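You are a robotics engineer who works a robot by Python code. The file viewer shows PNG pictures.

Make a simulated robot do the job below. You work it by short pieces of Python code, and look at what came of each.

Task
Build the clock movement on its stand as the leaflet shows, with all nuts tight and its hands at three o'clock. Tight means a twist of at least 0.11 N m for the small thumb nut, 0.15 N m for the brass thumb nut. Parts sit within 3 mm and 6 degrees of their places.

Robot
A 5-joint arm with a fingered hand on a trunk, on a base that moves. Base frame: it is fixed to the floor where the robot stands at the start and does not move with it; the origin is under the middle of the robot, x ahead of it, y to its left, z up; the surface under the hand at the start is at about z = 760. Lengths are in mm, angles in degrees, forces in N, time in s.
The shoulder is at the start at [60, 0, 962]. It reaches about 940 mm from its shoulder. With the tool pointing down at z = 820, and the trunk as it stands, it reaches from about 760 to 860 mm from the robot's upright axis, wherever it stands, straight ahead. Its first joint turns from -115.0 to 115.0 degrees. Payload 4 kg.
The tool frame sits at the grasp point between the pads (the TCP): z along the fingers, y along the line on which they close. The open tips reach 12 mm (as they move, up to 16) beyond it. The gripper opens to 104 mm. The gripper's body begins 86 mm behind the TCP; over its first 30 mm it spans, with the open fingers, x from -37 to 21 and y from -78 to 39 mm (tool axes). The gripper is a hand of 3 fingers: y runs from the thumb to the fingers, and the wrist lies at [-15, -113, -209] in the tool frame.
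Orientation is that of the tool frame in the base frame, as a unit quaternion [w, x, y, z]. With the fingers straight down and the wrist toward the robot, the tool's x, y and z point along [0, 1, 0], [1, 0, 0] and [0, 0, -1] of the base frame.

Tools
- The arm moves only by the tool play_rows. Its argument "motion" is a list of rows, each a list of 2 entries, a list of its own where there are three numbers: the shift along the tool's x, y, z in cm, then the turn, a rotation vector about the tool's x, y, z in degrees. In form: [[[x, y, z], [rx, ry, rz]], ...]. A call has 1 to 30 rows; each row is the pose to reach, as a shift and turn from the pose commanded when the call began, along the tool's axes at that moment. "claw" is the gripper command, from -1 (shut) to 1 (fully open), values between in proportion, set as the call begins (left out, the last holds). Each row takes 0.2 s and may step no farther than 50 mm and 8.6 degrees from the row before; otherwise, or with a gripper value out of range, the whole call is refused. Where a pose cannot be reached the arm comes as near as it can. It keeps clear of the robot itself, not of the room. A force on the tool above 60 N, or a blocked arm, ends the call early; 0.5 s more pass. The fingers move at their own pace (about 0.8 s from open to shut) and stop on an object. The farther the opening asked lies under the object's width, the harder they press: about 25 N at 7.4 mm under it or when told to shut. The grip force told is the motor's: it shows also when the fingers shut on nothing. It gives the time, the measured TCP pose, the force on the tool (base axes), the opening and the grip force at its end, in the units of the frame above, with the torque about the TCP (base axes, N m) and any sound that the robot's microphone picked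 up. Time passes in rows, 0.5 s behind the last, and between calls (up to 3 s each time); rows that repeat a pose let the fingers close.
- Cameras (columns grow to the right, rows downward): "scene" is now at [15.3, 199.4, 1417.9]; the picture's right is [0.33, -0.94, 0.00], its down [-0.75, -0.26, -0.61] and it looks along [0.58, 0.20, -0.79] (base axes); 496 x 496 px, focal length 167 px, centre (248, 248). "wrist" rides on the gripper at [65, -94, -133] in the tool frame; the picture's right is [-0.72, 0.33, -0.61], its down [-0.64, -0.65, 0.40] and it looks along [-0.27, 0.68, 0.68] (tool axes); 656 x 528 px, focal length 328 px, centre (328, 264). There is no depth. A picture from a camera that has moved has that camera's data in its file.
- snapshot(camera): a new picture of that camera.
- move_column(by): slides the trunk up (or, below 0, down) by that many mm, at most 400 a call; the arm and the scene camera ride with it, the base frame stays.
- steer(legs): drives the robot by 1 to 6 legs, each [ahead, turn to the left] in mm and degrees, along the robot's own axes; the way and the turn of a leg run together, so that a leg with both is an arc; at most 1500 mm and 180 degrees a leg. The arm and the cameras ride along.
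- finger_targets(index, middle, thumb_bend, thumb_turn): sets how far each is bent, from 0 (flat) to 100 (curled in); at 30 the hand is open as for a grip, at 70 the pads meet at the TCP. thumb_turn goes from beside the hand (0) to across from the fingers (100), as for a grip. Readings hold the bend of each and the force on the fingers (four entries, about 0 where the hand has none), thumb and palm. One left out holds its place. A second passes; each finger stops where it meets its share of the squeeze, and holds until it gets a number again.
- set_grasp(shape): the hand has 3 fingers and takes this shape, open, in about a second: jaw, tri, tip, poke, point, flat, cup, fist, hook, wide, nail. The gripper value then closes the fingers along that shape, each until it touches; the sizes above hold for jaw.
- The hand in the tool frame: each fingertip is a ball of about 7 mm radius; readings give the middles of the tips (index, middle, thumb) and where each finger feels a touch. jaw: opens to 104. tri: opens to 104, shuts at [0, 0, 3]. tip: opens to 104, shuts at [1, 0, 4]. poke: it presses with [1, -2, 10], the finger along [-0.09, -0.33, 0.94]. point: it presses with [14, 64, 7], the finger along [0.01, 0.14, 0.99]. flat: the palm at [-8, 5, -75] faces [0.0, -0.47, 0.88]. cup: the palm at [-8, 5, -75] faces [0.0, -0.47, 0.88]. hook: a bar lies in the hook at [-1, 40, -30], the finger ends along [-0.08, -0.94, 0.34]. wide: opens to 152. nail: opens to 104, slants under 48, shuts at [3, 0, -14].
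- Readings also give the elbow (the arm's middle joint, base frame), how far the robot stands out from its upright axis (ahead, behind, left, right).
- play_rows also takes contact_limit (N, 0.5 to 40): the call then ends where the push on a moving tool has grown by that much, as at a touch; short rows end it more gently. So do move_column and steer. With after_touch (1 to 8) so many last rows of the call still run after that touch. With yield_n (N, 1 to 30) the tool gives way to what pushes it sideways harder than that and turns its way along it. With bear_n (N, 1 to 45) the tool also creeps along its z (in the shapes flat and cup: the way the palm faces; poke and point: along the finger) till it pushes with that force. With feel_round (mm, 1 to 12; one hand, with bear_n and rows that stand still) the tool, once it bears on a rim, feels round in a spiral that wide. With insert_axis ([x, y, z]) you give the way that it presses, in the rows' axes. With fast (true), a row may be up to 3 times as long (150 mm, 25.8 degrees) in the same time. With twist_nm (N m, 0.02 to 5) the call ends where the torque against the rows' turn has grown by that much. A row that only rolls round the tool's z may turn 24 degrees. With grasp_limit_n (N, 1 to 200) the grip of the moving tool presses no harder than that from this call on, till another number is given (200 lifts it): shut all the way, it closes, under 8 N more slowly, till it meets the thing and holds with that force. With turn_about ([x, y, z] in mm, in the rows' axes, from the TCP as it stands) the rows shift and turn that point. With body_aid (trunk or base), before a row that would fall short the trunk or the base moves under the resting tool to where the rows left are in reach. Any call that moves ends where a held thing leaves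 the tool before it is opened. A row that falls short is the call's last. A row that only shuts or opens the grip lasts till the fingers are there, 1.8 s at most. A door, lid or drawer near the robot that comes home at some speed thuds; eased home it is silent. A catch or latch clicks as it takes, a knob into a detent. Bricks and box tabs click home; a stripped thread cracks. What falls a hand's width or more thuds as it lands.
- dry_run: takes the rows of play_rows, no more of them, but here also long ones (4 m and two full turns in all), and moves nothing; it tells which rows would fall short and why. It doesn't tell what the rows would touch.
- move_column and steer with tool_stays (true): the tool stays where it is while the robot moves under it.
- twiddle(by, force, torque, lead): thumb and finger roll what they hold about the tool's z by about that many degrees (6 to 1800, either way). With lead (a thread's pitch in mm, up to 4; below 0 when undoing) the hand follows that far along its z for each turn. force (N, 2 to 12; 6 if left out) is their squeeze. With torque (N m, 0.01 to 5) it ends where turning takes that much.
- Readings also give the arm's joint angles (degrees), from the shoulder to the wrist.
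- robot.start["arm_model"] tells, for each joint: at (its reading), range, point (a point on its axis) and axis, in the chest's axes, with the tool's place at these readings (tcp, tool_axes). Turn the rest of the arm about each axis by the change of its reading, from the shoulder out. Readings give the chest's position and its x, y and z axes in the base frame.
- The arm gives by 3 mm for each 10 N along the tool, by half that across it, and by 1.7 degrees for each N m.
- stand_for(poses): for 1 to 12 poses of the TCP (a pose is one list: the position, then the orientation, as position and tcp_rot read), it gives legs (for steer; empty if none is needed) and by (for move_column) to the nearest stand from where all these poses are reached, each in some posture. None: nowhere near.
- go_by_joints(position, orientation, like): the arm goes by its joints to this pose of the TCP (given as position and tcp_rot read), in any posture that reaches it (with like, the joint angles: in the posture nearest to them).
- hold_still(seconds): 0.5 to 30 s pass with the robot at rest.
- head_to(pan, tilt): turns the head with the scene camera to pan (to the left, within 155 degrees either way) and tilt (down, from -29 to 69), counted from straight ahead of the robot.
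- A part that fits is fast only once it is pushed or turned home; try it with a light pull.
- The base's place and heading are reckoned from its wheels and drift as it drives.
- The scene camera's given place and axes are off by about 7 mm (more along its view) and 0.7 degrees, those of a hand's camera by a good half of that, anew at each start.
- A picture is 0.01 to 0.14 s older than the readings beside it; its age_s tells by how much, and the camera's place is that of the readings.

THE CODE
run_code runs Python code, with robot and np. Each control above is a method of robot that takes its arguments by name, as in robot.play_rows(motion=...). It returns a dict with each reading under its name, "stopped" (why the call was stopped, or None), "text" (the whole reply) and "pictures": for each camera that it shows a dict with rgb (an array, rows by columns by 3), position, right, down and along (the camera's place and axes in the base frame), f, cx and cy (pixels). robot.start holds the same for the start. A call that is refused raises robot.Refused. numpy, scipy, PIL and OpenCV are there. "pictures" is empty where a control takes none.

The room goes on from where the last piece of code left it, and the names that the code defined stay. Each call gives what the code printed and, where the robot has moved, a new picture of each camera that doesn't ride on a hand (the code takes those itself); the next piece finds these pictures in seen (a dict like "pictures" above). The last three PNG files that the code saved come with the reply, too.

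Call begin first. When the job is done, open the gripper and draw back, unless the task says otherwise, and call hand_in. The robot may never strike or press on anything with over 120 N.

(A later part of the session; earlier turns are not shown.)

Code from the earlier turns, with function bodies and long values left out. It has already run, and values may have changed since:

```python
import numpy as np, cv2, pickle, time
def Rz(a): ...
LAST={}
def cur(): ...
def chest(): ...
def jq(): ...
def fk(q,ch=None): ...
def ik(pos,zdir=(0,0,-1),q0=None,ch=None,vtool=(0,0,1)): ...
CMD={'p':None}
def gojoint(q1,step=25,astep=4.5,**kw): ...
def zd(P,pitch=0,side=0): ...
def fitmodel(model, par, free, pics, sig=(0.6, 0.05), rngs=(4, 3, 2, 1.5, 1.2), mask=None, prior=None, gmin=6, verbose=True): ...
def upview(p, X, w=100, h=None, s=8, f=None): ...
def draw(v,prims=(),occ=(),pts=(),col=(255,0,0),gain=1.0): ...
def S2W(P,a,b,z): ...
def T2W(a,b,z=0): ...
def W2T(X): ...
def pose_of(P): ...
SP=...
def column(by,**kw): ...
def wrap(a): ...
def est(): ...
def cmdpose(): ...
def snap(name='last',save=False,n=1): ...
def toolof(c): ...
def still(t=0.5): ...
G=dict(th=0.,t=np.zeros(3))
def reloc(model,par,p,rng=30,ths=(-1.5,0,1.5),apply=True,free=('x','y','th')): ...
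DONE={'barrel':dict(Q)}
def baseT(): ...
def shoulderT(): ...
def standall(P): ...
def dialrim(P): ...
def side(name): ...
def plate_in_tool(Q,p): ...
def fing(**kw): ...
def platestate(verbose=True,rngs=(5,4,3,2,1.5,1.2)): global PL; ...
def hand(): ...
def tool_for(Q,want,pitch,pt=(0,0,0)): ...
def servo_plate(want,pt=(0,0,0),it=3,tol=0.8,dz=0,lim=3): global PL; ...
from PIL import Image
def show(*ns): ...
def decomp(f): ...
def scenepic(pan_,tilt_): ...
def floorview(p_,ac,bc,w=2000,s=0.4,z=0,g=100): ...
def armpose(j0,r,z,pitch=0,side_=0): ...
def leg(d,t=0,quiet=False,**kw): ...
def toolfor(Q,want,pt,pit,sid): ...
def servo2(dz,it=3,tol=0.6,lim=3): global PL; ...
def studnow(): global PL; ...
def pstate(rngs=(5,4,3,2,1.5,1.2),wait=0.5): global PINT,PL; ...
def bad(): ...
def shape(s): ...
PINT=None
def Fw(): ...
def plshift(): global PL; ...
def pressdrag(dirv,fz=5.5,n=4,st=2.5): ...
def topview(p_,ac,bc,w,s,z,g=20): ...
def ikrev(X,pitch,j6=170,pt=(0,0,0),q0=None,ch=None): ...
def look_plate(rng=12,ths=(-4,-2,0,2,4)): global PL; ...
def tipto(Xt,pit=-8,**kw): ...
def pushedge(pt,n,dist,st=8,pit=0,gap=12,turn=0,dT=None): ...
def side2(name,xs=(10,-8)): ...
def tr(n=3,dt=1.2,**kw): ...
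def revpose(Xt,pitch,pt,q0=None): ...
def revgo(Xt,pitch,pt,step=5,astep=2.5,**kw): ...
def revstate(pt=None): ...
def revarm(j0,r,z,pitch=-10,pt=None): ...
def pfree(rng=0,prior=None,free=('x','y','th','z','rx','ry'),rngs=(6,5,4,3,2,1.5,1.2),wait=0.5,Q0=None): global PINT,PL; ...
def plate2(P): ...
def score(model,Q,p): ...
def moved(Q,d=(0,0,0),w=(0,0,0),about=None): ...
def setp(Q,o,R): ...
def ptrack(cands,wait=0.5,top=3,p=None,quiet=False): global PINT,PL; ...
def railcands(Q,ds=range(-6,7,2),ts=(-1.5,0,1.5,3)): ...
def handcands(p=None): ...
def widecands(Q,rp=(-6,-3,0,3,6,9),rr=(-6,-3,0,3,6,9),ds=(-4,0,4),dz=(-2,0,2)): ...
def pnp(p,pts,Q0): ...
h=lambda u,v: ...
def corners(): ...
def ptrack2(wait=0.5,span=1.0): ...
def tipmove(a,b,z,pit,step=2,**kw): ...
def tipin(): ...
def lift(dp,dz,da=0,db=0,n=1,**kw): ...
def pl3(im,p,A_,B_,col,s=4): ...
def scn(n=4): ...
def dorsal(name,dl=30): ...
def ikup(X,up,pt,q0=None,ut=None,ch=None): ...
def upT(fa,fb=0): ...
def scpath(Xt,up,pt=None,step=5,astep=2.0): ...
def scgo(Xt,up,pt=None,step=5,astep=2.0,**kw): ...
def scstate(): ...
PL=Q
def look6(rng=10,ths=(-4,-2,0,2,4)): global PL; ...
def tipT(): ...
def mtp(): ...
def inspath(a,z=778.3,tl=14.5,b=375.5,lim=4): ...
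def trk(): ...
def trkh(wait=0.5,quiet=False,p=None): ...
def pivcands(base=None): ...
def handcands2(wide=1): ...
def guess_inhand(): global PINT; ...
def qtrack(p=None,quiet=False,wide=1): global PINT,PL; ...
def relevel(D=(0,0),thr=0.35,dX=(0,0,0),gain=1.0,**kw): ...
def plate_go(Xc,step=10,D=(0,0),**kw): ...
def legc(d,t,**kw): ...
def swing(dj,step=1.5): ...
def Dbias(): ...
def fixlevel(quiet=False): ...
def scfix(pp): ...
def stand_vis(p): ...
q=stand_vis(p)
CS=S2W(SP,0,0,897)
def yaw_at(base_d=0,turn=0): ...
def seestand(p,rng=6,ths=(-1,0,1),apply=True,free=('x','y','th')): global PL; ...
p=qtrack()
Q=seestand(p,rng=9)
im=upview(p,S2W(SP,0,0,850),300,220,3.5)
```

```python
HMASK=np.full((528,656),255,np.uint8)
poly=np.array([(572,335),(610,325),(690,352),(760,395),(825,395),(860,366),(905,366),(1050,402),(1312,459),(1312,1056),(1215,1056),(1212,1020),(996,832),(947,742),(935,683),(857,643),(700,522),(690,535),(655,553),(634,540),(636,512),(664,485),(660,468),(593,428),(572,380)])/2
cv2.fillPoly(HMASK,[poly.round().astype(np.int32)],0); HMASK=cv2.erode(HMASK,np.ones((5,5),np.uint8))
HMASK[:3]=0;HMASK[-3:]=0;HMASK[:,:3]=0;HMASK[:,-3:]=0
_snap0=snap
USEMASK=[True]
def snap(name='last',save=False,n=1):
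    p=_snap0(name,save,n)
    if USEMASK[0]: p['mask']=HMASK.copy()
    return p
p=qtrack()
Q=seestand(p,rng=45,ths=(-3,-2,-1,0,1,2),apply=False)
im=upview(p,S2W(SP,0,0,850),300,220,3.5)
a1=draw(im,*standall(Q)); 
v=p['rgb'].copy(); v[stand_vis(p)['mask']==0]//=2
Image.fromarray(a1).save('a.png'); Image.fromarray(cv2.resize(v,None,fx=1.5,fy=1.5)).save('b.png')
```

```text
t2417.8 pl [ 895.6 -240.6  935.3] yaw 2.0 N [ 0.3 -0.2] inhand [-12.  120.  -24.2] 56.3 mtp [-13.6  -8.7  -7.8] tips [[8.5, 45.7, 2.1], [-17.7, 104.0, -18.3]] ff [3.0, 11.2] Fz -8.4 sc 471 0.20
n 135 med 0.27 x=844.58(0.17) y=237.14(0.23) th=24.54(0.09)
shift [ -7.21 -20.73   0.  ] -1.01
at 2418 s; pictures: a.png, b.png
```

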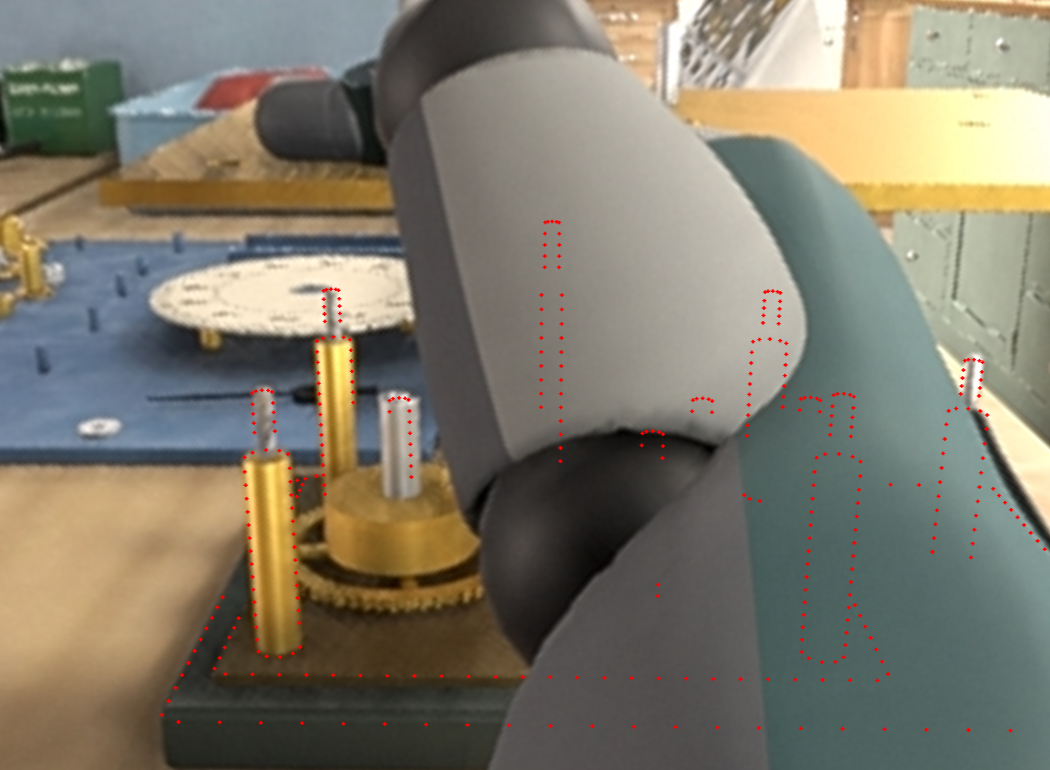

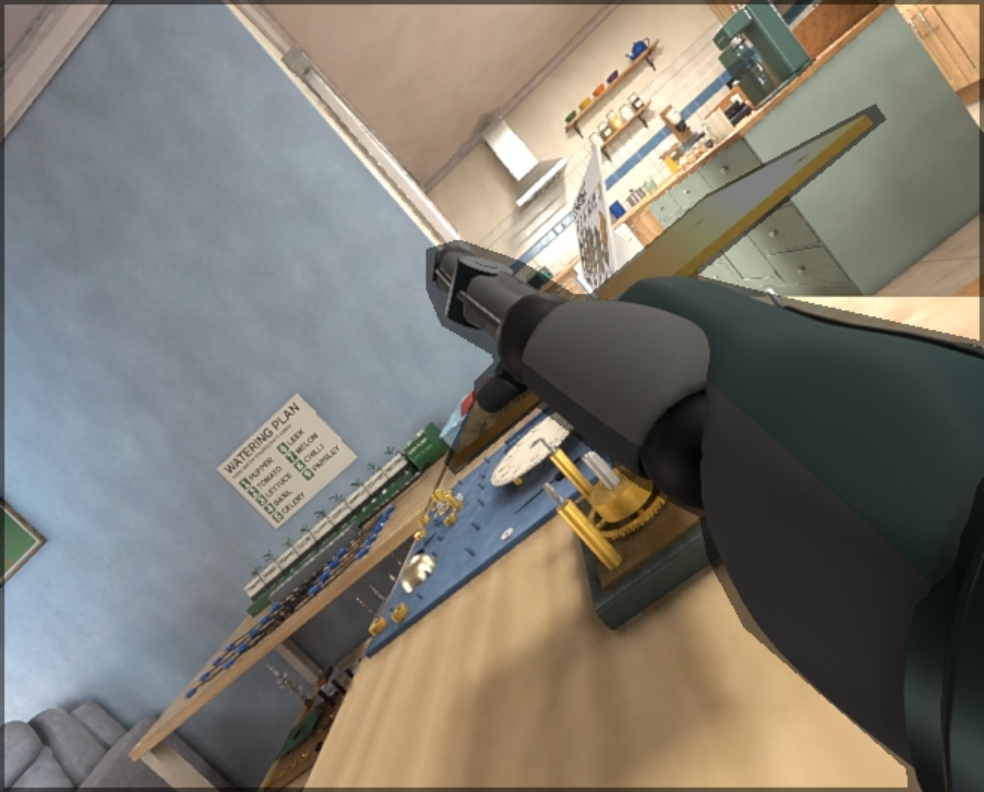

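```python
Q=seestand(p,rng=45,ths=(-3,-2,-1,0,1,2),apply=True); print(yaw_at())
plate_go(S2W(SP,10,-45,928),step=6,D=Dbias(),contact_limit=3); still(0.5); p=qtrack(); Q=seestand(p,rng=6)
plate_go(S2W(SP,0,0,922),step=5,D=Dbias(),contact_limit=3); still(0.5); p=qtrack(); Q=seestand(p,rng=6,apply=False,free=('x','y','th','dz'))
im=upview(p,S2W(SP,0,0,870),300,220,3.5)
a1=draw(im,*standall(Q)); im['rgb']=a1; a1=draw(im,*plate2(PL),col=(0,255,255))
Image.fromarray(a1).save('a.png')
```

```text
n 135 med 0.27 x=844.58(0.17) y=237.14(0.23) th=24.54(0.09)
shift [ -7.21 -20.73   0.  ] -1.01
(np.float64(-0.4781746221771641), array([  4.,  58.,  89., -66.,  82.]), np.float64(0.0), array([1092., -988.,  976.]))
t2421.9 pl [ 872.4 -186.5  930.1] yaw 0.1 N [ 0.5 -0.6] inhand [-12.1 120.4 -23.5] 56.2 mtp [-13.   -9.9  -8. ] tips [[8.5, 45.7, 2.1], [-17.7, 104.0, -18.3]] ff [3.0, 11.0] Fz -7.8 sc 494 0.13
n 164 med 0.29 x=845.54(0.08) y=215.88(0.12) th=23.42(0.06)
shift [ 0.44 -0.86  0.  ] 0.11
t2424.8 pl [ 860.8 -144.1  923.2] yaw -0.2 N [ 0.3 -0.3] inhand [-12.1 120.4 -23.6] 56.2 mtp [-12.3  -9.6  -8.2] tips [[8.5, 45.7, 2.1], [-17.7, 104.0, -18.3]] ff [3.0, 11.0] Fz -7.9 sc 491 0.15
n 180 med 0.23 x=846.80(0.05) y=214.48(0.11) th=23.65(0.04) dz=0.97(0.10)
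shift [-0.15  0.92  0.  ] -0.11
at 2425 s; pictures: scene, a.png
```

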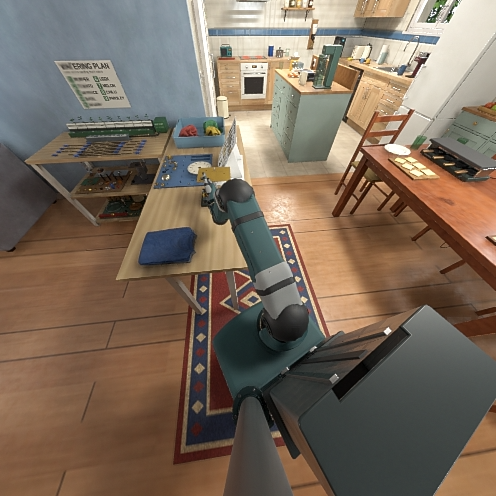

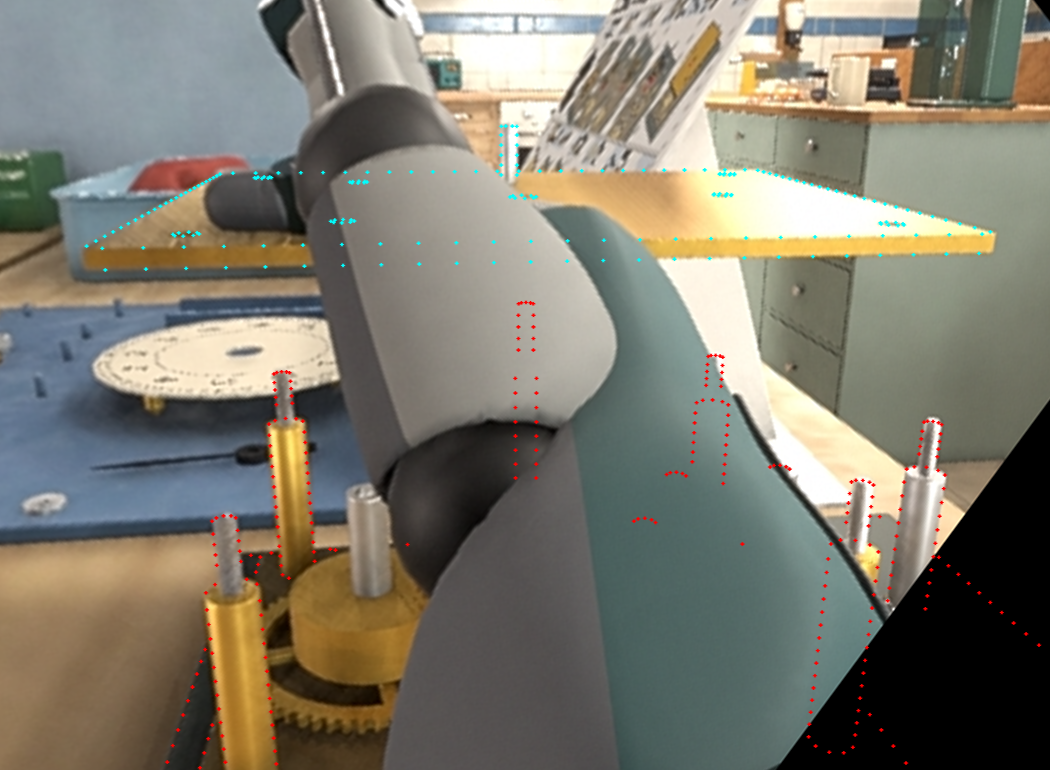

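```python
REL={}
SFIT=[dict(SP)]
def rel(wait=0.5,n=2,quiet=False):
    if wait: still(wait)
    p=snap(n=n); qtrack(p,quiet=True); q=stand_vis(p)
    Q=fitmodel(standall,SFIT[0],['x','y','th','dz'],[q],sig=None,rngs=(5,3,2,1.5,1.2),verbose=False)[0]; med=fitmodel.med; npt=int(fitmodel.data[0][0].sum())
    SFIT[0]=Q
    o,R=pose_of(PL); u=o-4*R[:,2]; d=Rz(-Q['th'])@(u-[Q['x'],Q['y'],0]); 
    REL.update(d=d[:2],z=u[2]-Q['dz'],yaw=wrap(PL['th']-Q['th']),N=np.degrees((Rz(-Q['th'])@R[:,2])[:2]),Q=Q)
    if not quiet: print('t%.1f'%LAST['clock'],'off',d[:2].round(2),'under %.1f'%REL['z'],'yaw %.2f'%REL['yaw'],'N',REL['N'].round(1),'F',Fw().round(1),'ff',LAST['finger forces'][:2],'mtp',mtp(),'inh',PINT[0].round(1),'st n%d %.2f dz %.1f'%(npt,med,Q['dz']))
    return p
def rel_go(z,off=(0,0),D=(0,0),gain=1.0,step=3,**kw):
    d=Rz(SP['th'])@np.r_[(np.array(off)-REL['d'])*gain,0]; d[2]=z-REL['z']
    return relevel(D=D,thr=-1,dX=d,step=step,**kw)
p=rel()
rel_go(903,contact_limit=2); p=rel()
rel_go(897,contact_limit=2); p=rel()
rel_go(896,contact_limit=2); p=rel()
```

```text
t2425.3 off [-0.87 -0.68] under 918.3 yaw -0.18 N [ 0.3 -0.3] F [-0.   0.  -7.9] ff [2.9, 11.0] mtp [-12.3  -9.6  -8.2] inh [-12.1 120.5 -23.6] st n178 0.24 dz 0.9
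t2427.3 off [0.18 0.52] under 902.2 yaw -0.47 N [-0.1  0. ] F [-0.1 -0.3 -8.1] ff [2.9, 11.0] mtp [-12.5  -9.8  -7.6] inh [-12.2 120.5 -23.2] st n186 0.24 dz 1.1
t2428.7 off [0.16 1.09] under 896.4 yaw -0.52 N [-0.2  0.1] F [ 0.2 -0.3 -8.1] ff [2.8, 11.0] mtp [-12.7 -10.2  -7.7] inh [-12.2 120.4 -23.3] st n202 0.27 dz 0.9
t2430.1 off [ 0.21 -0.3 ] under 897.4 yaw -0.55 N [-0.1 -0.1] F [-0.   0.1 -7.8] ff [2.9, 11.0] mtp [-12.   -9.3  -7.3] inh [-12.1 120.3 -23.4] st n200 0.28 dz 0.3
at 2430 s; pictures: scene
```

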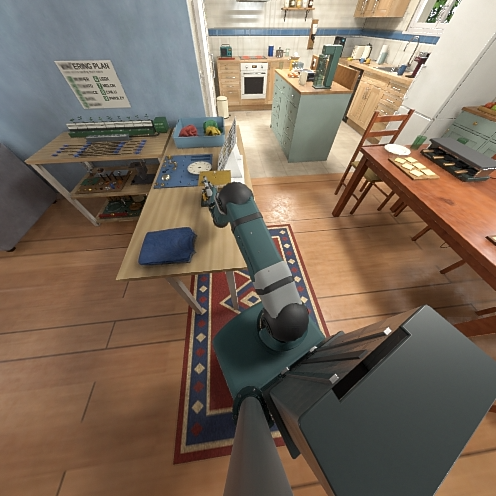

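```python
for z_ in (892,888,883):
    r=rel_go(z_,step=1.5,gain=0.7,contact_limit=1.8); p=rel()
    if r['stopped'] or Fw()[2]>-6.8: break
im=upview(p,S2W(SP,0,0,870),300,180,3.5)
Image.fromarray(im['rgb']).save('a.png')
```

```text
t2431.6 off [-0.32 -0.15] under 891.1 yaw -0.39 N [-0.1 -0.1] F [-0.3 -0.2 -7.6] ff [2.9, 10.7] mtp [-12.4  -9.1  -7.9] inh [-12.1 120.  -23.3] st n212 0.32 dz 1.7
t2433.2 off [-0.27  0.75] under 888.4 yaw -0.39 N [-0.1 -0.1] F [ 0.1 -0.1 -8.2] ff [2.9, 10.9] mtp [-12.2  -9.6  -8. ] inh [-12.1 120.2 -23.2] st n210 0.29 dz 1.3
t2434.8 off [0.62 0.41] under 883.5 yaw -0.30 N [0.5 0.2] F [-0.  -0.1 -8.5] ff [2.9, 10.9] mtp [-12.2  -9.   -7.8] inh [-12.1 120.2 -23.2] st n210 0.34 dz 0.9
at 2435 s; pictures: scene, a.png
```

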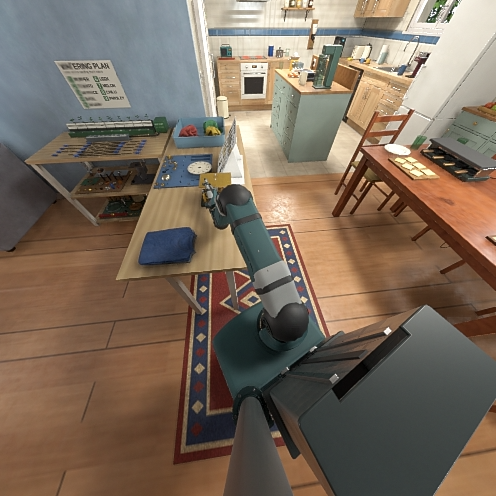

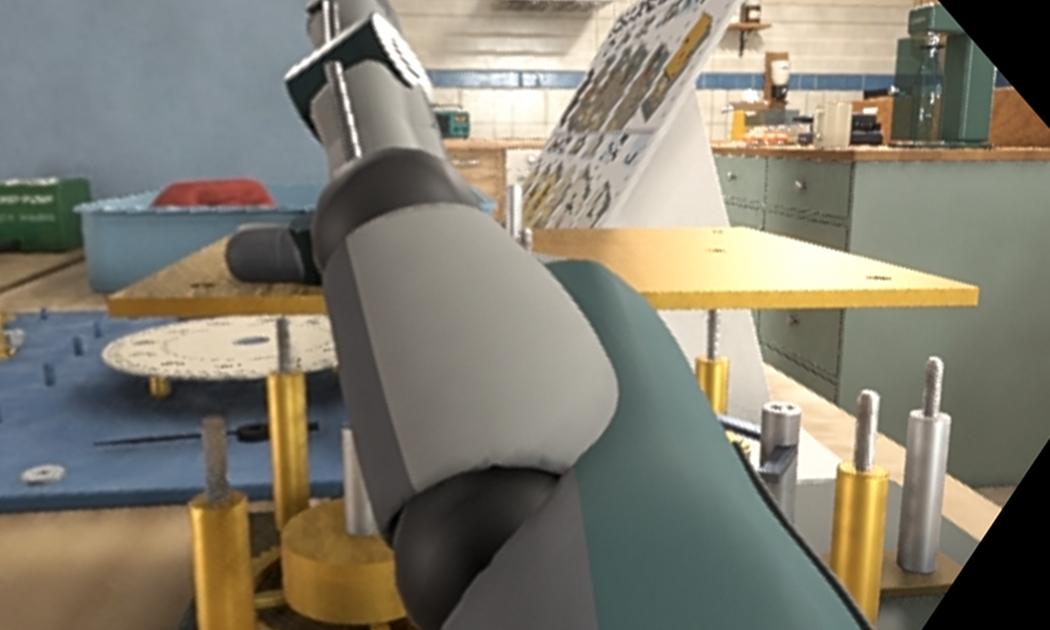

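```python
for z_ in (879,875,871,866,861):
    r=rel_go(z_,step=1.5,gain=0.7,contact_limit=1.8); p=rel()
    P,R=est(); print('     wrist z %.0f'%(P+R@[-15,-113,-209])[2])
    if r['stopped'] or Fw()[2]>-6.8: break
im=upview(p,S2W(SP,0,0,860),300,180,3.5)
Image.fromarray(im['rgb']).save('a.png')
```

```text
t2436.5 off [-0.01 -1.18] under 878.4 yaw -0.41 N [-0.1  0.1] F [ 0.  -0.1 -8. ] ff [3.0, 10.8] mtp [-12.4  -9.5  -8. ] inh [-12.1 120.  -23.3] st n212 0.29 dz 1.2
     wrist z 833
t2438.1 off [0.5  0.12] under 874.1 yaw -0.37 N [-0.   0.2] F [-0.4 -0.1 -8.3] ff [2.9, 11.0] mtp [-12.   -9.4  -7.2] inh [-12.1 120.  -23.2] st n213 0.35 dz 0.5
     wrist z 828
STOPPED stopped in row 3: the force on the tool changed by as much as was asked; the commanded pose now lies on the row's line, as far along as the tool got
t2439.7 off [0.58 1.13] under 870.7 yaw 1.00 N [1.2 1.5] F [-2.4 -2.9 -8.5] ff [2.9, 11.4] mtp [-13.5  -8.   -8.5] inh [-12.5 119.2 -21.5] st n215 0.35 dz 1.0
     wrist z 831
at 2440 s; pictures: scene, a.png
```

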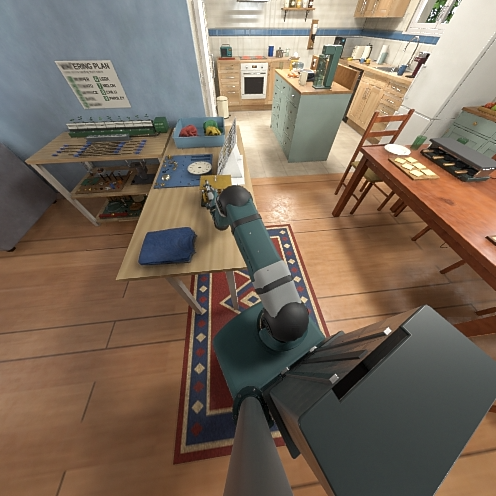

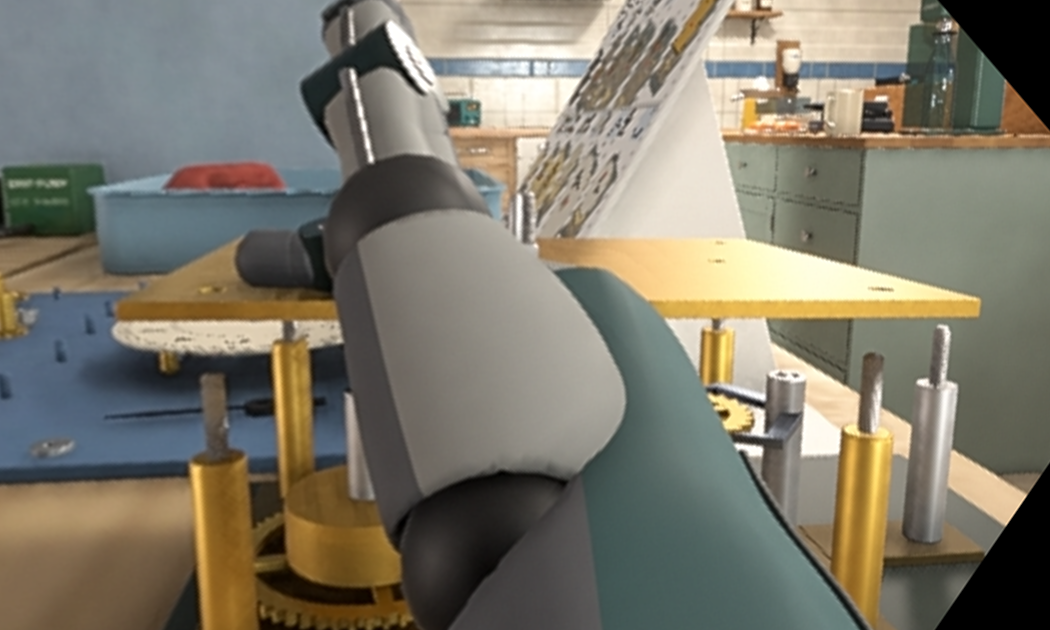

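```python
def rel_f(z,dl=(0,0),D=(0,0),kf=0.5,step=1.5,**kw):
    f=Fw()[:2]; f=np.where(abs(f)>0.4,f,0)
    d=T2W(*(f*kf+np.array(dl)),0); d[2]=z-REL['z']
    return relevel(D=D,thr=-1,dX=d,step=step,**kw)
for i in range(3):
    rel_f(870); p=rel()
    if np.linalg.norm(Fw()[:2])<0.8: break
```

```text
t2441.2 off [0.71 1.04] under 870.3 yaw -0.19 N [ 0.1 -0.2] F [-0.4  0.4 -8.2] ff [2.8, 10.9] mtp [-13.1  -9.3  -8.3] inh [-12.4 120.5 -23.1] st n220 0.34 dz 0.9
at 2441 s; pictures: scene
```

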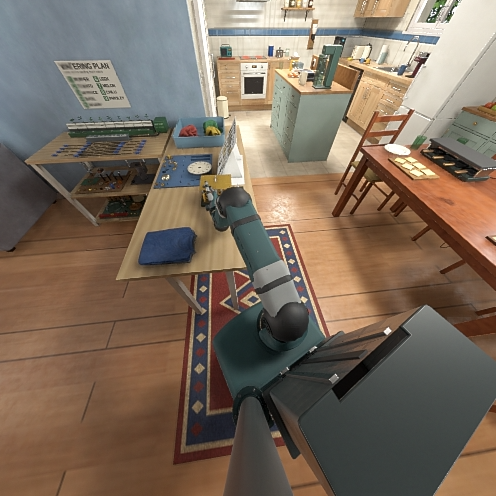

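```python
for z_ in (865,861,858,856):
    rel_f(z_,dl=-0.5*(REL['d']-[0.2,0.2])); p=rel()
    P,R=est(); print('     wrist z %.0f'%(P+R@[-15,-113,-209])[2])
    if Fw()[2]>-6.8 or np.linalg.norm(Fw()[:2])>2.5: break
im=upview(p,S2W(SP,0,0,860),300,180,3.5)
Image.fromarray(im['rgb']).save('a.png')
```

```text
t2442.9 off [ 0.36 -0.12] under 864.4 yaw -0.67 N [-0.1 -0.1] F [-0.5 -0.2 -7.8] ff [2.7, 10.8] mtp [-12.9  -9.1  -8.4] inh [-12.2 119.6 -23.2] st n205 0.27 dz 0.8
     wrist z 816
t2444.2 off [0.7  0.49] under 861.2 yaw 0.01 N [ 0.1 -0.2] F [-0.3  0.1 -8.2] ff [2.8, 10.8] mtp [-13.   -9.3  -8.5] inh [-12.4 120.7 -23.3] st n197 0.33 dz 1.4
     wrist z 813
t2445.7 off [0.75 0.49] under 858.9 yaw 0.04 N [0.1 0.2] F [-0.  -0.3 -8.1] ff [2.8, 10.9] mtp [-13.7  -9.6  -8.8] inh [-12.4 120.7 -23.3] st n190 0.29 dz 1.3
     wrist z 812
t2447.0 off [ 0.45 -0.64] under 856.0 yaw -0.15 N [-0.4  0. ] F [ 1.4  3.3 -7.4] ff [2.6, 10.2] mtp [-13.7  -9.4  -7.1] inh [-12.3 121.4 -24.9] st n189 0.32 dz 0.9
     wrist z 809
at 2447 s; pictures: scene, a.png
```

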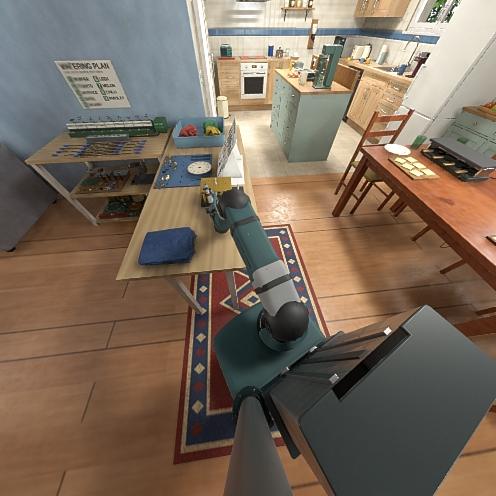

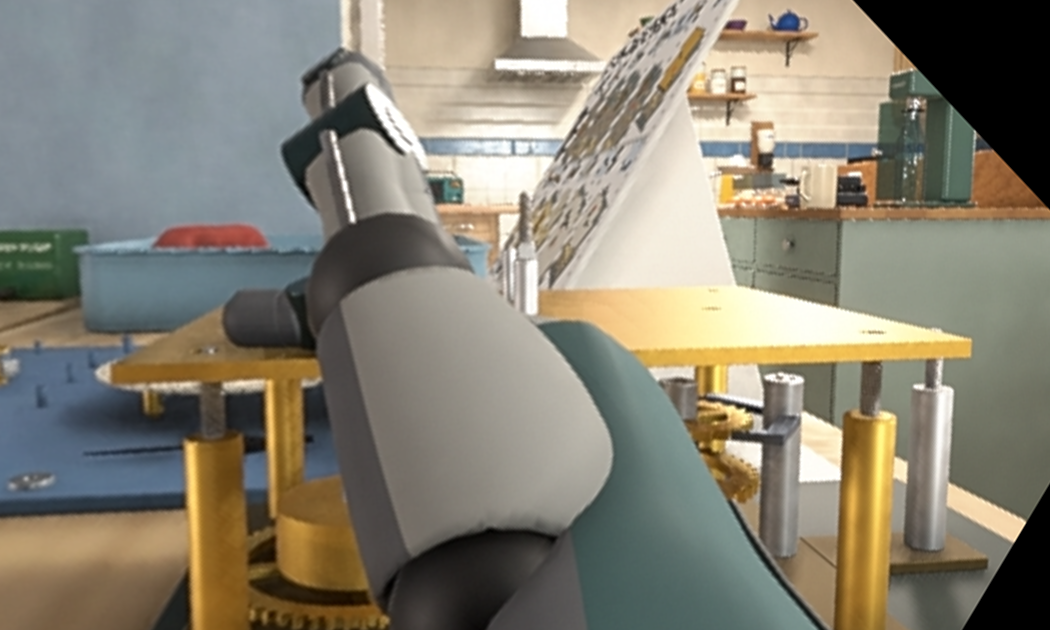

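```python
for z_,tl in ((854,0.5),(851,1.2),(848,1.8),(845.5,2.3)):
    rel_f(z_,D=(-0.34*tl,0.94*tl),kf=0.45); p=rel()
    P,R=est(); print('     wrist z %.0f'%(P+R@[-15,-113,-209])[2],LAST['touch'])
    if Fw()[2]>-5.5 or np.linalg.norm(Fw()[:2])>5: break
im=upview(p,S2W(SP,0,0,850),300,180,3.5)
Image.fromarray(im['rgb']).save('a.png')
```

```text
t2448.3 off [ 1.39 -0.13] under 854.7 yaw 0.12 N [-0.3  0.2] F [-1.9 -4.6 -8.3] ff [3.0, 10.9] mtp [-14.8  -6.8  -8.6] inh [-11.7 118.5 -23.3] st n183 0.29 dz 1.3
     wrist z 810 [[3.5, 47.3, -41.4], [-13.5, 105.4, -16.5], None]
t2449.9 off [-1.79 -1.17] under 850.8 yaw -0.69 N [-1.2  1.2] F [ 1.2  1.7 -8. ] ff [2.9, 10.5] mtp [-10.5  -8.2  -8.3] inh [-11.8 119.5 -23.2] st n176 0.28 dz 0.7
     wrist z 811 [[3.0, 47.8, -39.5], [-12.5, 108.0, -19.7], None]
t2451.0 off [0.84 0.07] under 847.4 yaw 0.03 N [-0.1  1.8] F [-1.  -1.1 -8.5] ff [2.9, 11.2] mtp [-14.   -8.6  -8.9] inh [-11.7 120.  -23.9] st n194 0.32 dz 0.7
     wrist z 809 [[3.1, 47.8, -40.5], [-13.5, 107.5, -18.5], None]
t2452.4 off [ 0.48 -0.16] under 846.7 yaw -0.14 N [-1.2  2.1] F [-0.2 -0.4 -8.1] ff [2.9, 11.0] mtp [-13.1  -9.1  -8.8] inh [-11.8 120.2 -23.5] st n178 0.24 dz 0.5
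     wrist z 810 [[2.7, 48.1, -40.9], [-13.2, 106.5, -16.6], None]
at 2452 s; pictures: scene, a.png
```

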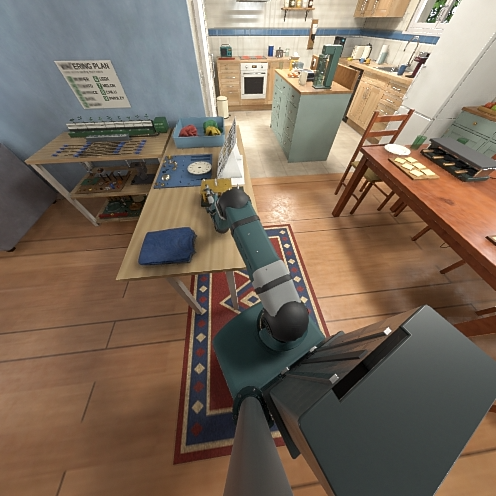

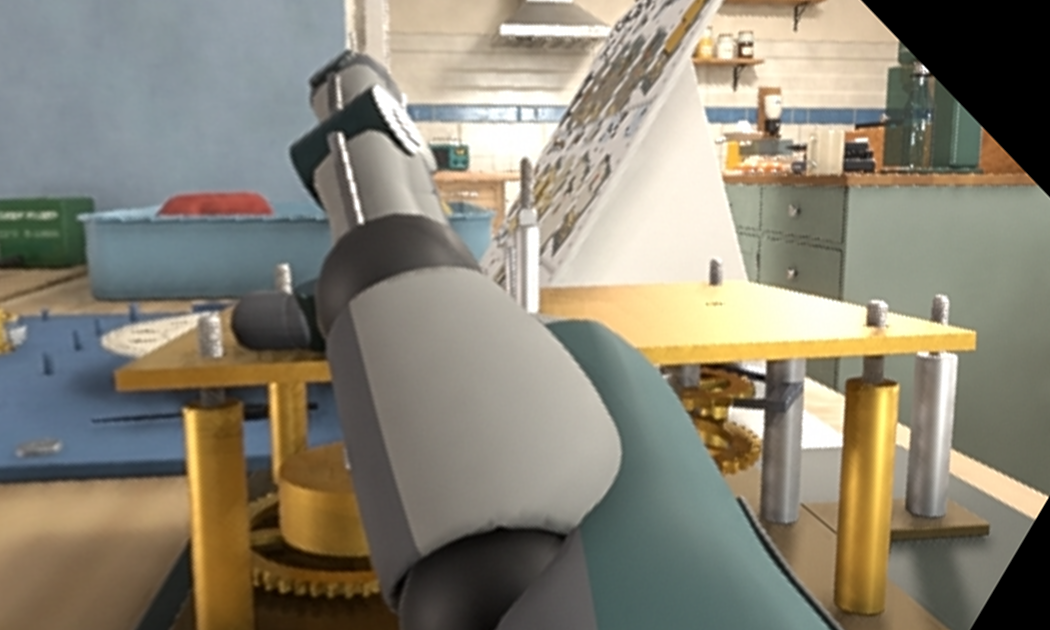

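```python
for k,v in DONE.items(): print(k,{a:round(float(b),1) for a,b in v.items()} if isinstance(v,dict) else v)
show('wheel')
P,R=est()
for pt in (LAST['fingertips'][1],[-16,91,-33],[-14,70,-52],[-12,28,-74],[-32,15,-90],LAST['fingertips'][0]):
    X=P+R@np.array(pt); print(pt,(Rz(-SP['th'])@(X-[SFIT[0]['x'],SFIT[0]['y'],0])).round(1))
```

```text
barrel {'x': 803.6, 'y': 197.1, 'z': 839.0, 'r': 5.8, 'rb': 3.2, 'L': 55.5, 'h1': 31.2, 'hw': 48.3, 'ri': 33.6, 'rd': 24.2, 'rx': -0.0, 'ry': 0.1, 'th': -38.1}
centre {'x': 846.0, 'y': 215.0, 'z': 839.1, 'r': 5.8, 'rb': 3.7, 'L': 55.5, 'h1': 24.0, 'hw': 24.1, 'ri': 27.7, 'th': -61.0, 'rx': -0.2, 'ry': 0.1, 'low0': 11.0, 'low': 25.0}
third {'x': 883.7, 'y': 200.7, 'z': 838.7, 'r': 5.8, 'rb': 3.2, 'L': 55.5, 'h1': 16.0, 'hw': 17.0, 'ri': 21.8, 'low0': 1.0, 'low': 20.0, 'th': -15.0, 'rx': -0.1, 'ry': 0.6}
escape {'x': 888.2, 'y': 234.2, 'z': 838.3, 'r': 5.9, 'rb': 3.1, 'L': 54.2, 'h1': 10.0, 'hw': 10.0, 'ri': 14.8, 'low': 13.0, 'bot': 1.0, 'low0': 1.0, 'th': -44.1, 'rx': -0.2, 'ry': 0.1}
anchor {'x': 918.1, 'y': 248.0, 'z': 838.8, 'r': 5.8, 'rb': 3.2, 'L': 54.2, 'h1': 10.0, 'low': 0.0, 'bot': 0.0, 'th': 21.2, 'ha': 9.6, 'oa': 5.9, 'ea': -11.6, 'eb': 27.7, 'ta': -22.9, 'tb': 21.8, 'rx': 0.0, 'ry': 0.0}
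## wheel (P) pr=_w0(P)#0; oc=#1; o=pose_of(P)#0; R=#1; W={return (o+(R@np.array([a,b,z],float)))}; ifnot P.get('bot') ->L192; pr.append(('near',W(0,0,-P['L']),P['r'],14,R)); L192:; ifnot ('ea' in P) ->L430; z=-P['ha']; L220:; s_=each((-1, 1)); pr=(pr+=[('seg',W((P['oa']+(0.3*(P['ea']-P['oa']))),((0.3*s_)*P['eb']),z),W(P['ea'],(s_*P['eb']),z),22),('seg',W(P['ea'],(s_*P['eb']),z),W(P['ta'],(s_*P['tb']),z),10)]); ->L220; L426:; ?; L430:; return (pr,oc) 

[-18.5, 103.7, -17.9] [-12.5  -9.5 842.4]
[-16, 91, -33] [ -7.1 -28.6 842.8]
[-14, 70, -52] [ -2.8 -56.6 841.3]
[-12, 28, -74] [  -7.5 -103.6  836.2]
[-32, 15, -90] [   0.8 -120.3  814.4]
[8.0, 44.8, 2.5] [-64.1 -50.3 858.4]
at 2452 s; pictures: none, as the robot has not moved
```

```python
UT=np.array([1.,0,0]); MTIP=np.array([-9.8,103.7,-17.9])
P,R=cmdpose(); X0=P+R@MTIP; u0=R@UT
def inS(X): return (Rz(-SFIT[0]['th'])@(X-[SFIT[0]['x'],SFIT[0]['y'],0]))
print(inS(X0).round(1),np.degrees(W2T(u0)[:2]))
X1=S2W(SFIT[0],-12.8,-10,0); X1[2]=834.5; u1=np.array([0,0,1.])
for s_ in (0.3,0.55,0.8,1.0):
    u=u0+(u1-u0)*s_; u/=np.linalg.norm(u)
    scgo(X0+(X1-X0)*s_,u,step=1.5,astep=0.8); still(0.5)
    P,R=est(); print(s_,inS(P+R@np.array(LAST['fingertips'][1])).round(1),'F',Fw().round(1),LAST['finger forces'][:2],LAST['fingertips'][:2],LAST.get('touch'))
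    if np.linalg.norm(Fw()[:2])>6: break
p=snap(n=2); im=upview(p,S2W(SP,0,0,850),300,180,3.5)
Image.fromarray(im['rgb']).save('a.png')
```

```text
[-13.5 -11.6 850.6] [-5.54 -7.81]
0.3 [-13.4  -8.9 840.3] F [ 0.2  0.4 -7.1] [2.2, 9.1] [[7.4, 46.3, 1.6], [-16.5, 104.8, -17.9]] [[2.7, 48.8, -40.4], [-8.7, 93.1, -33.2], None]
0.55 [-14.2 -10.7 840.2] F [ 0.2  0.7 -6.2] [1.8, 8.0] [[8.3, 44.3, 1.5], [-13.4, 103.1, -18.1]] [[1.6, 47.1, -40.6], [-6.9, 91.9, -34.4], None]
0.8 [-14.1  -9.5 837.9] F [ 0.5 -0.1 -5.5] [1.9, 7.3] [[7.6, 45.2, 2.4], [-12.1, 103.9, -17.8]] [[1.6, 48.0, -40.6], [-4.8, 90.3, -34.4], None]
1.0 [-13.9  -9.9 836.4] F [-0.6 -0.7 -4.7] [1.9, 6.8] [[7.6, 45.2, 2.4], [-11.1, 103.8, -17.7]] [[0.1, 50.3, -16.8], [-2.8, 66.4, -57.4], None]
at 2459 s; pictures: scene, a.png
```

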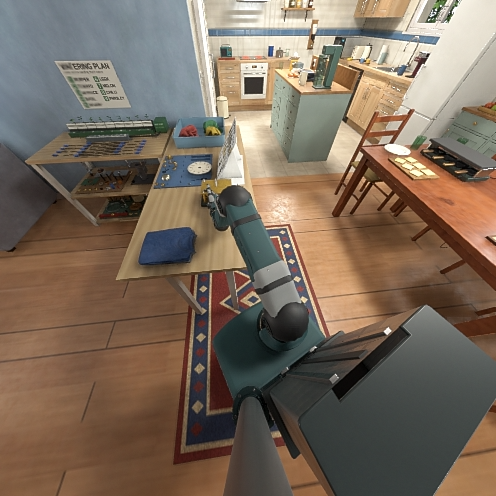

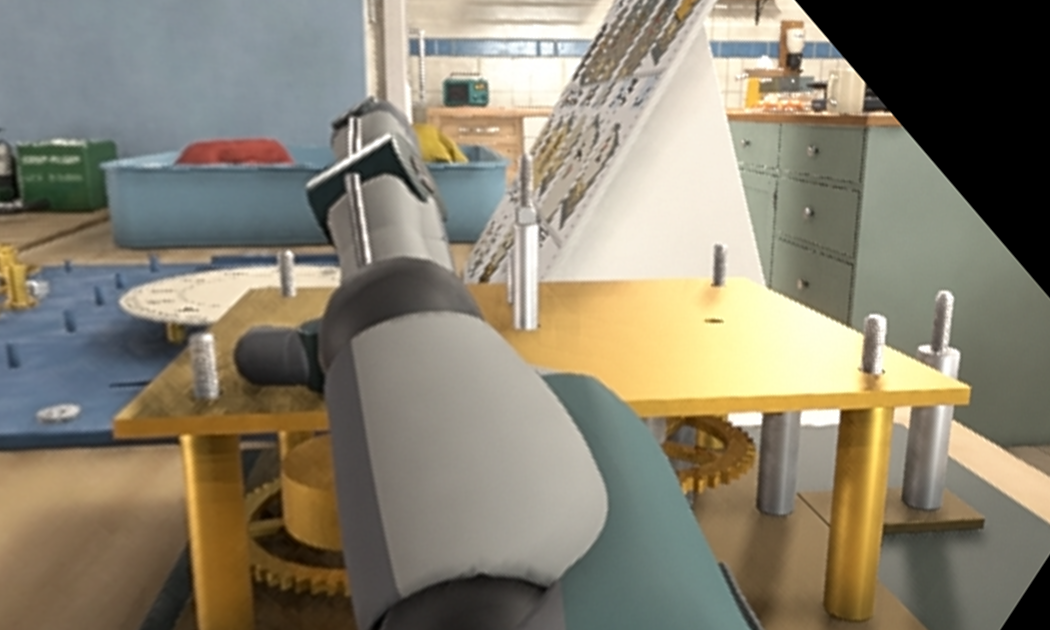

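```python
def fstate():
    P,R=est(); print(inS(P+R@np.array(LAST['fingertips'][1])).round(1),'idx',inS(P+R@np.array(LAST['fingertips'][0])).round(1),'F',Fw().round(1),LAST['finger forces'][:2],LAST.get('touch'))
for z_,rl in ((833,2),(831.8,3.5)):
    X1[2]=z_; scgo(X1,upT(rl,0.1*rl),step=1,astep=1); still(0.5); fstate()
    if Fw()[2]>-0.8: break
```

```text
[-12.7  -8.4 836. ] idx [-62.1 -47.8 854.2] F [ 0.3 -0.  -4.6] [1.4, 5.8] [[1.0, 49.3, -41.4], [-3.3, 64.9, -55.7], None]
[-15.7  -8.5 836.9] idx [-66.3 -54.5 854.9] F [ 0.5  0.6 -4. ] [1.2, 4.1] [[6.4, 32.9, 6.3], [-2.3, 64.1, -55.9], None]
at 2461 s; pictures: scene
```

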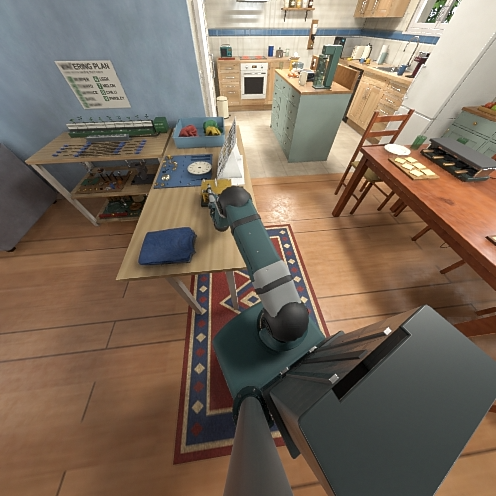

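```python
X1=S2W(SFIT[0],-11.5,-10,0)
for z_ in (830,828.5,827):
    X1[2]=z_; scgo(X1,upT(2.5,0.25),step=1,astep=1); still(0.5); fstate()
    if Fw()[2]>-1.0: break
```

```text
[-14.6  -9.6 835.8] idx [-65.6 -54.8 852.1] F [ 0.4  1.7 -0.1] [3.4, 2.7] [[2.4, 47.7, -39.2], [-1.8, 90.3, -33.3], None]
at 2463 s; pictures: scene
```

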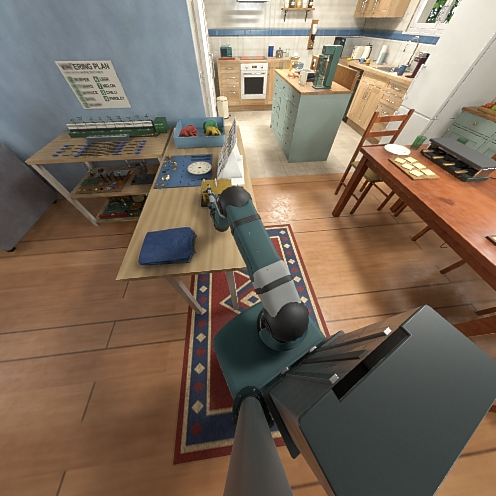

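```python
for b_ in (-22,-40,-62,-90):
    X1=S2W(SFIT[0],-11.5+0.12*(-10-b_),b_,0); X1[2]=830.5
    r=scgo(X1,upT(2.0,0.2),step=3,astep=1,contact_limit=7); still(0.5); fstate()
    if r['stopped']: break
p=snap(n=2); im=upview(p,S2W(SP,0,0,840),300,180,3.5)
Image.fromarray(im['rgb']).save('a.png')
```

```text
[-12.5 -21.9 833.5] idx [-63.9 -67.1 851.7] F [-0.3  2.1  0.2] [2.2, 2.0] [[1.4, 45.1, -13.9], [-2.0, 88.7, -35.1], None]
[-12.2 -39.2 833.6] idx [-63.7 -87.9 847.2] F [-0.3 -0.2 -0. ] [0.0, 0.0] None
[ -8.1 -61.  833.3] idx [ -59.3 -109.9  846.9] F [-0.3 -0.1  0.1] [0.0, 0.0] None
[ -6.1 -88.9 831.8] idx [ -56.8 -138.3  845.3] F [-0.   0.1  0.2] [0.0, 0.1] None
at 2473 s; pictures: scene, a.png
```

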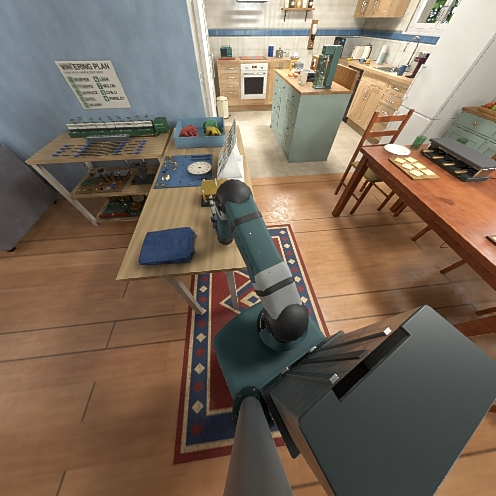

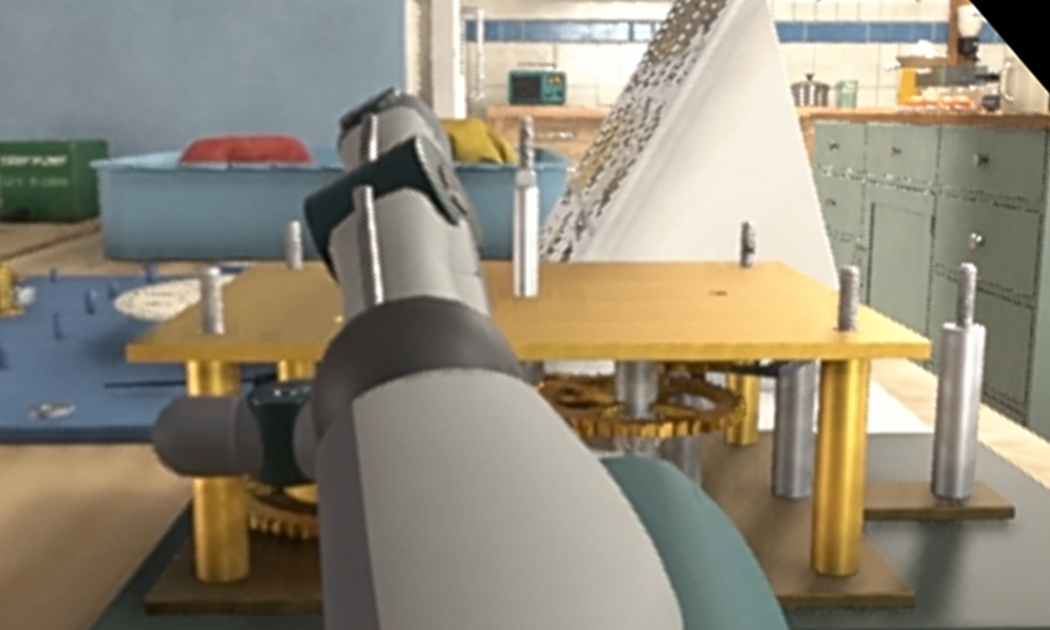

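```python
X1=S2W(SFIT[0],0,-130,0); X1[2]=840; scgo(X1,upT(0,3),step=8)
X1=S2W(SFIT[0],20,-170,0); X1[2]=1000; scgo(X1,upT(-5,15),step=20)
USEMASK[0]=False
shape('nail'); print('nail',LAST['fingertips'],LAST['bend'])
X=S2W(SP,20,-110,960); q_,e=ik(X,zd(X,10),q0=[0,40,60,20,0]); print(q_,e)
for s_ in np.linspace(0,1,5):
    P,R=fk(jq()+(q_-jq())*s_); print(W2T(P).round(0),W2T(P+R@[65,-94,-133]).round(0))
gojoint(q_); still(); p=snap(n=2)
Q=reloc(standall,SP,p,rng=9,ths=(-1,0,1),apply=False)
Image.fromarray(cv2.resize(p['rgb'],None,fx=2,fy=2,interpolation=cv2.INTER_CUBIC)).save('w.png')
```

```text
nail [[1.4, 57.7, 3.2], [-8.0, -2.8, -44.7], [6.4, -52.9, 3.5]] [31.0, 92.0, 33.0, 94.0]
[10.16 32.88 78.53 21.6   0.36] 0.008925357222071434
[ 808. -393. 1016.] [ 866. -521. 1120.]
[ 810. -345.  996.] [ 835. -472. 1114.]
[ 824. -305.  978.] [ 821. -431. 1100.]
[ 849. -275.  966.] [ 825. -401. 1085.]
[ 881. -253.  960.] [ 847. -380. 1075.]
n 135 med 0.23 x=847.98(0.08) y=215.00(0.09) th=23.58(0.08)
shift [-1.44  0.92  0.  ] -0.05
at 2484 s; pictures: scene, w.png
```

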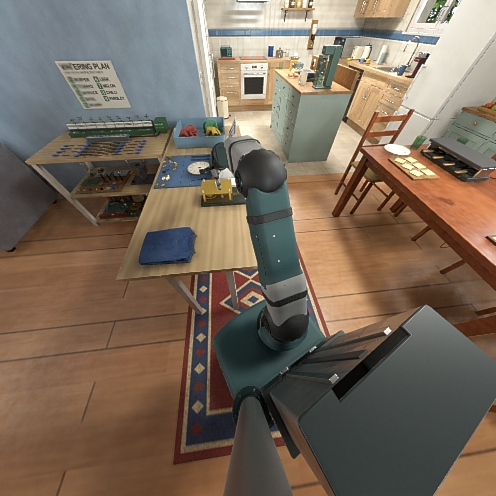

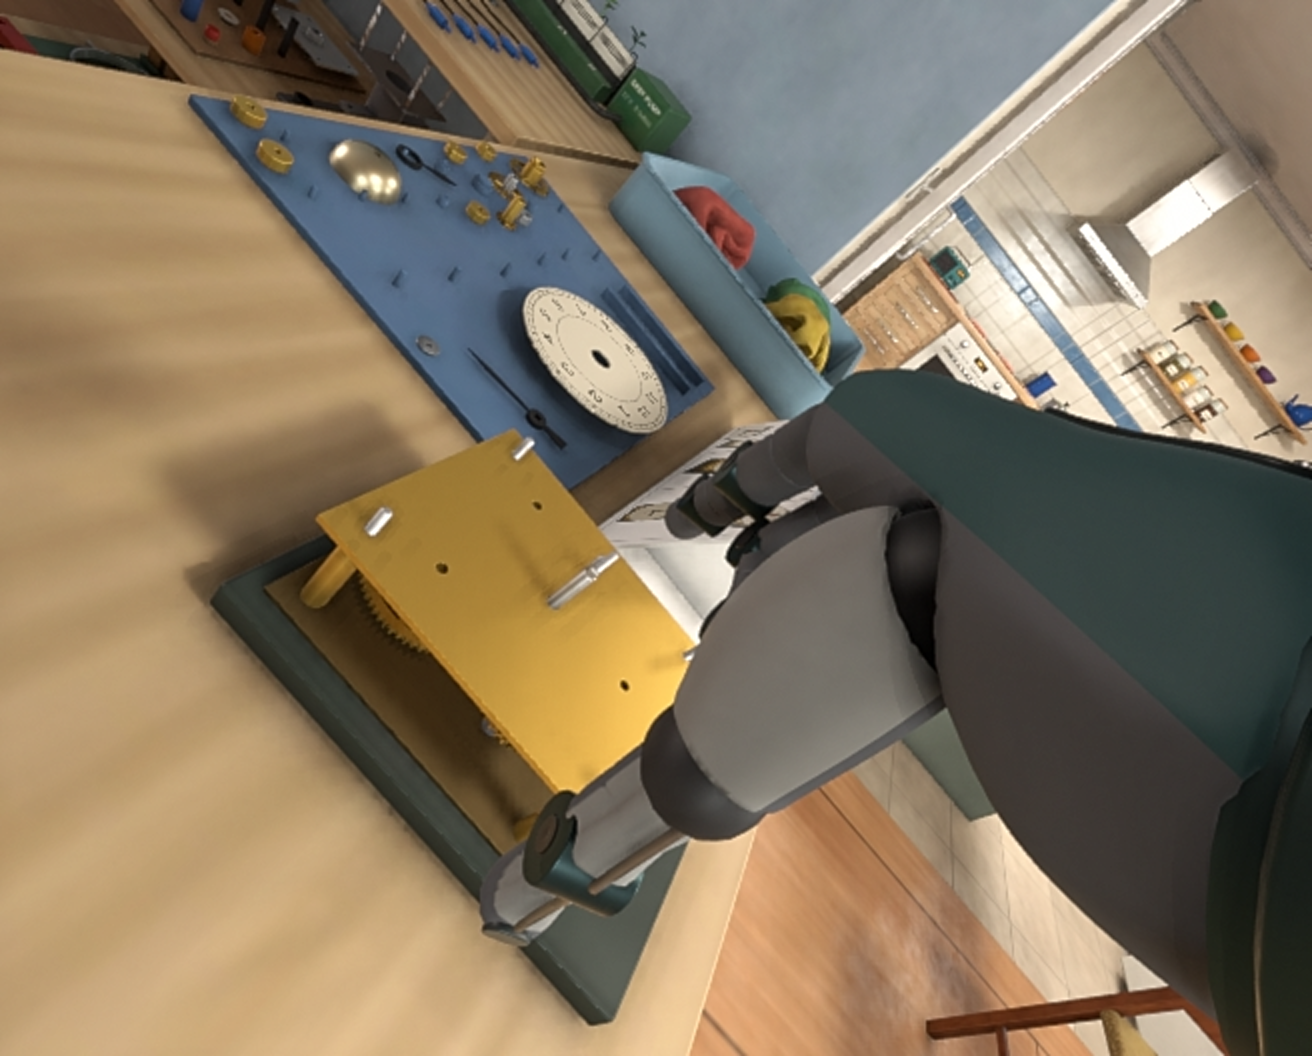

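```python
Q=reloc(standall,SP,p,rng=9,ths=(-1,0,1),apply=True); CMD['p']=None
show('tuck')
gojoint([0,5,115,20,0]); print(LAST['stands out'],W2T(cur()[0]))
column(220)
leg(-135,0); leg(0,180-baseT()[2]); print(baseT())
```

```text
n 135 med 0.23 x=847.98(0.08) y=215.00(0.09) th=23.58(0.08)
shift [-1.44  0.92  0.  ] -0.05
## tuck (j0=0, r=470, z=1120) P=cmdpose()#0; R=#1; ifnot (P[2]<960) ->L82; nudge([0,0,(960-P[2])],step=20); L82:; c=chest()#0; C=#1; az=np.radians(-jq()[0]); X=(c+(C@[(60+(r*np.cos(az))),(r*np.sin(az)),0])); X[2]=z; q=ik(X)#0; e=#1; if (e<0.5) ->L336; LOAD_ASSERTION_ERROR ; RAISE_VARARGS ; L336:; gojoint(q); q[0]=j0; gojoint(q); return None 

[648.0, 286.0, 326.0, 326.0] [ 837.55 -468.1   962.4 ]
chest [1411.5, -424.8, 1195.1] None
leg -135 0 -> [ 1142.3 -1111.8   114.7] moved 130.5 0.6 dt 1.6 None
leg 0 65.3 -> [ 1148.4 -1109.2  -179.2] moved 6.7 66.0 dt 3.2 None
[ 1148.43 -1109.18  -179.25]
at 2494 s; pictures: scene
```

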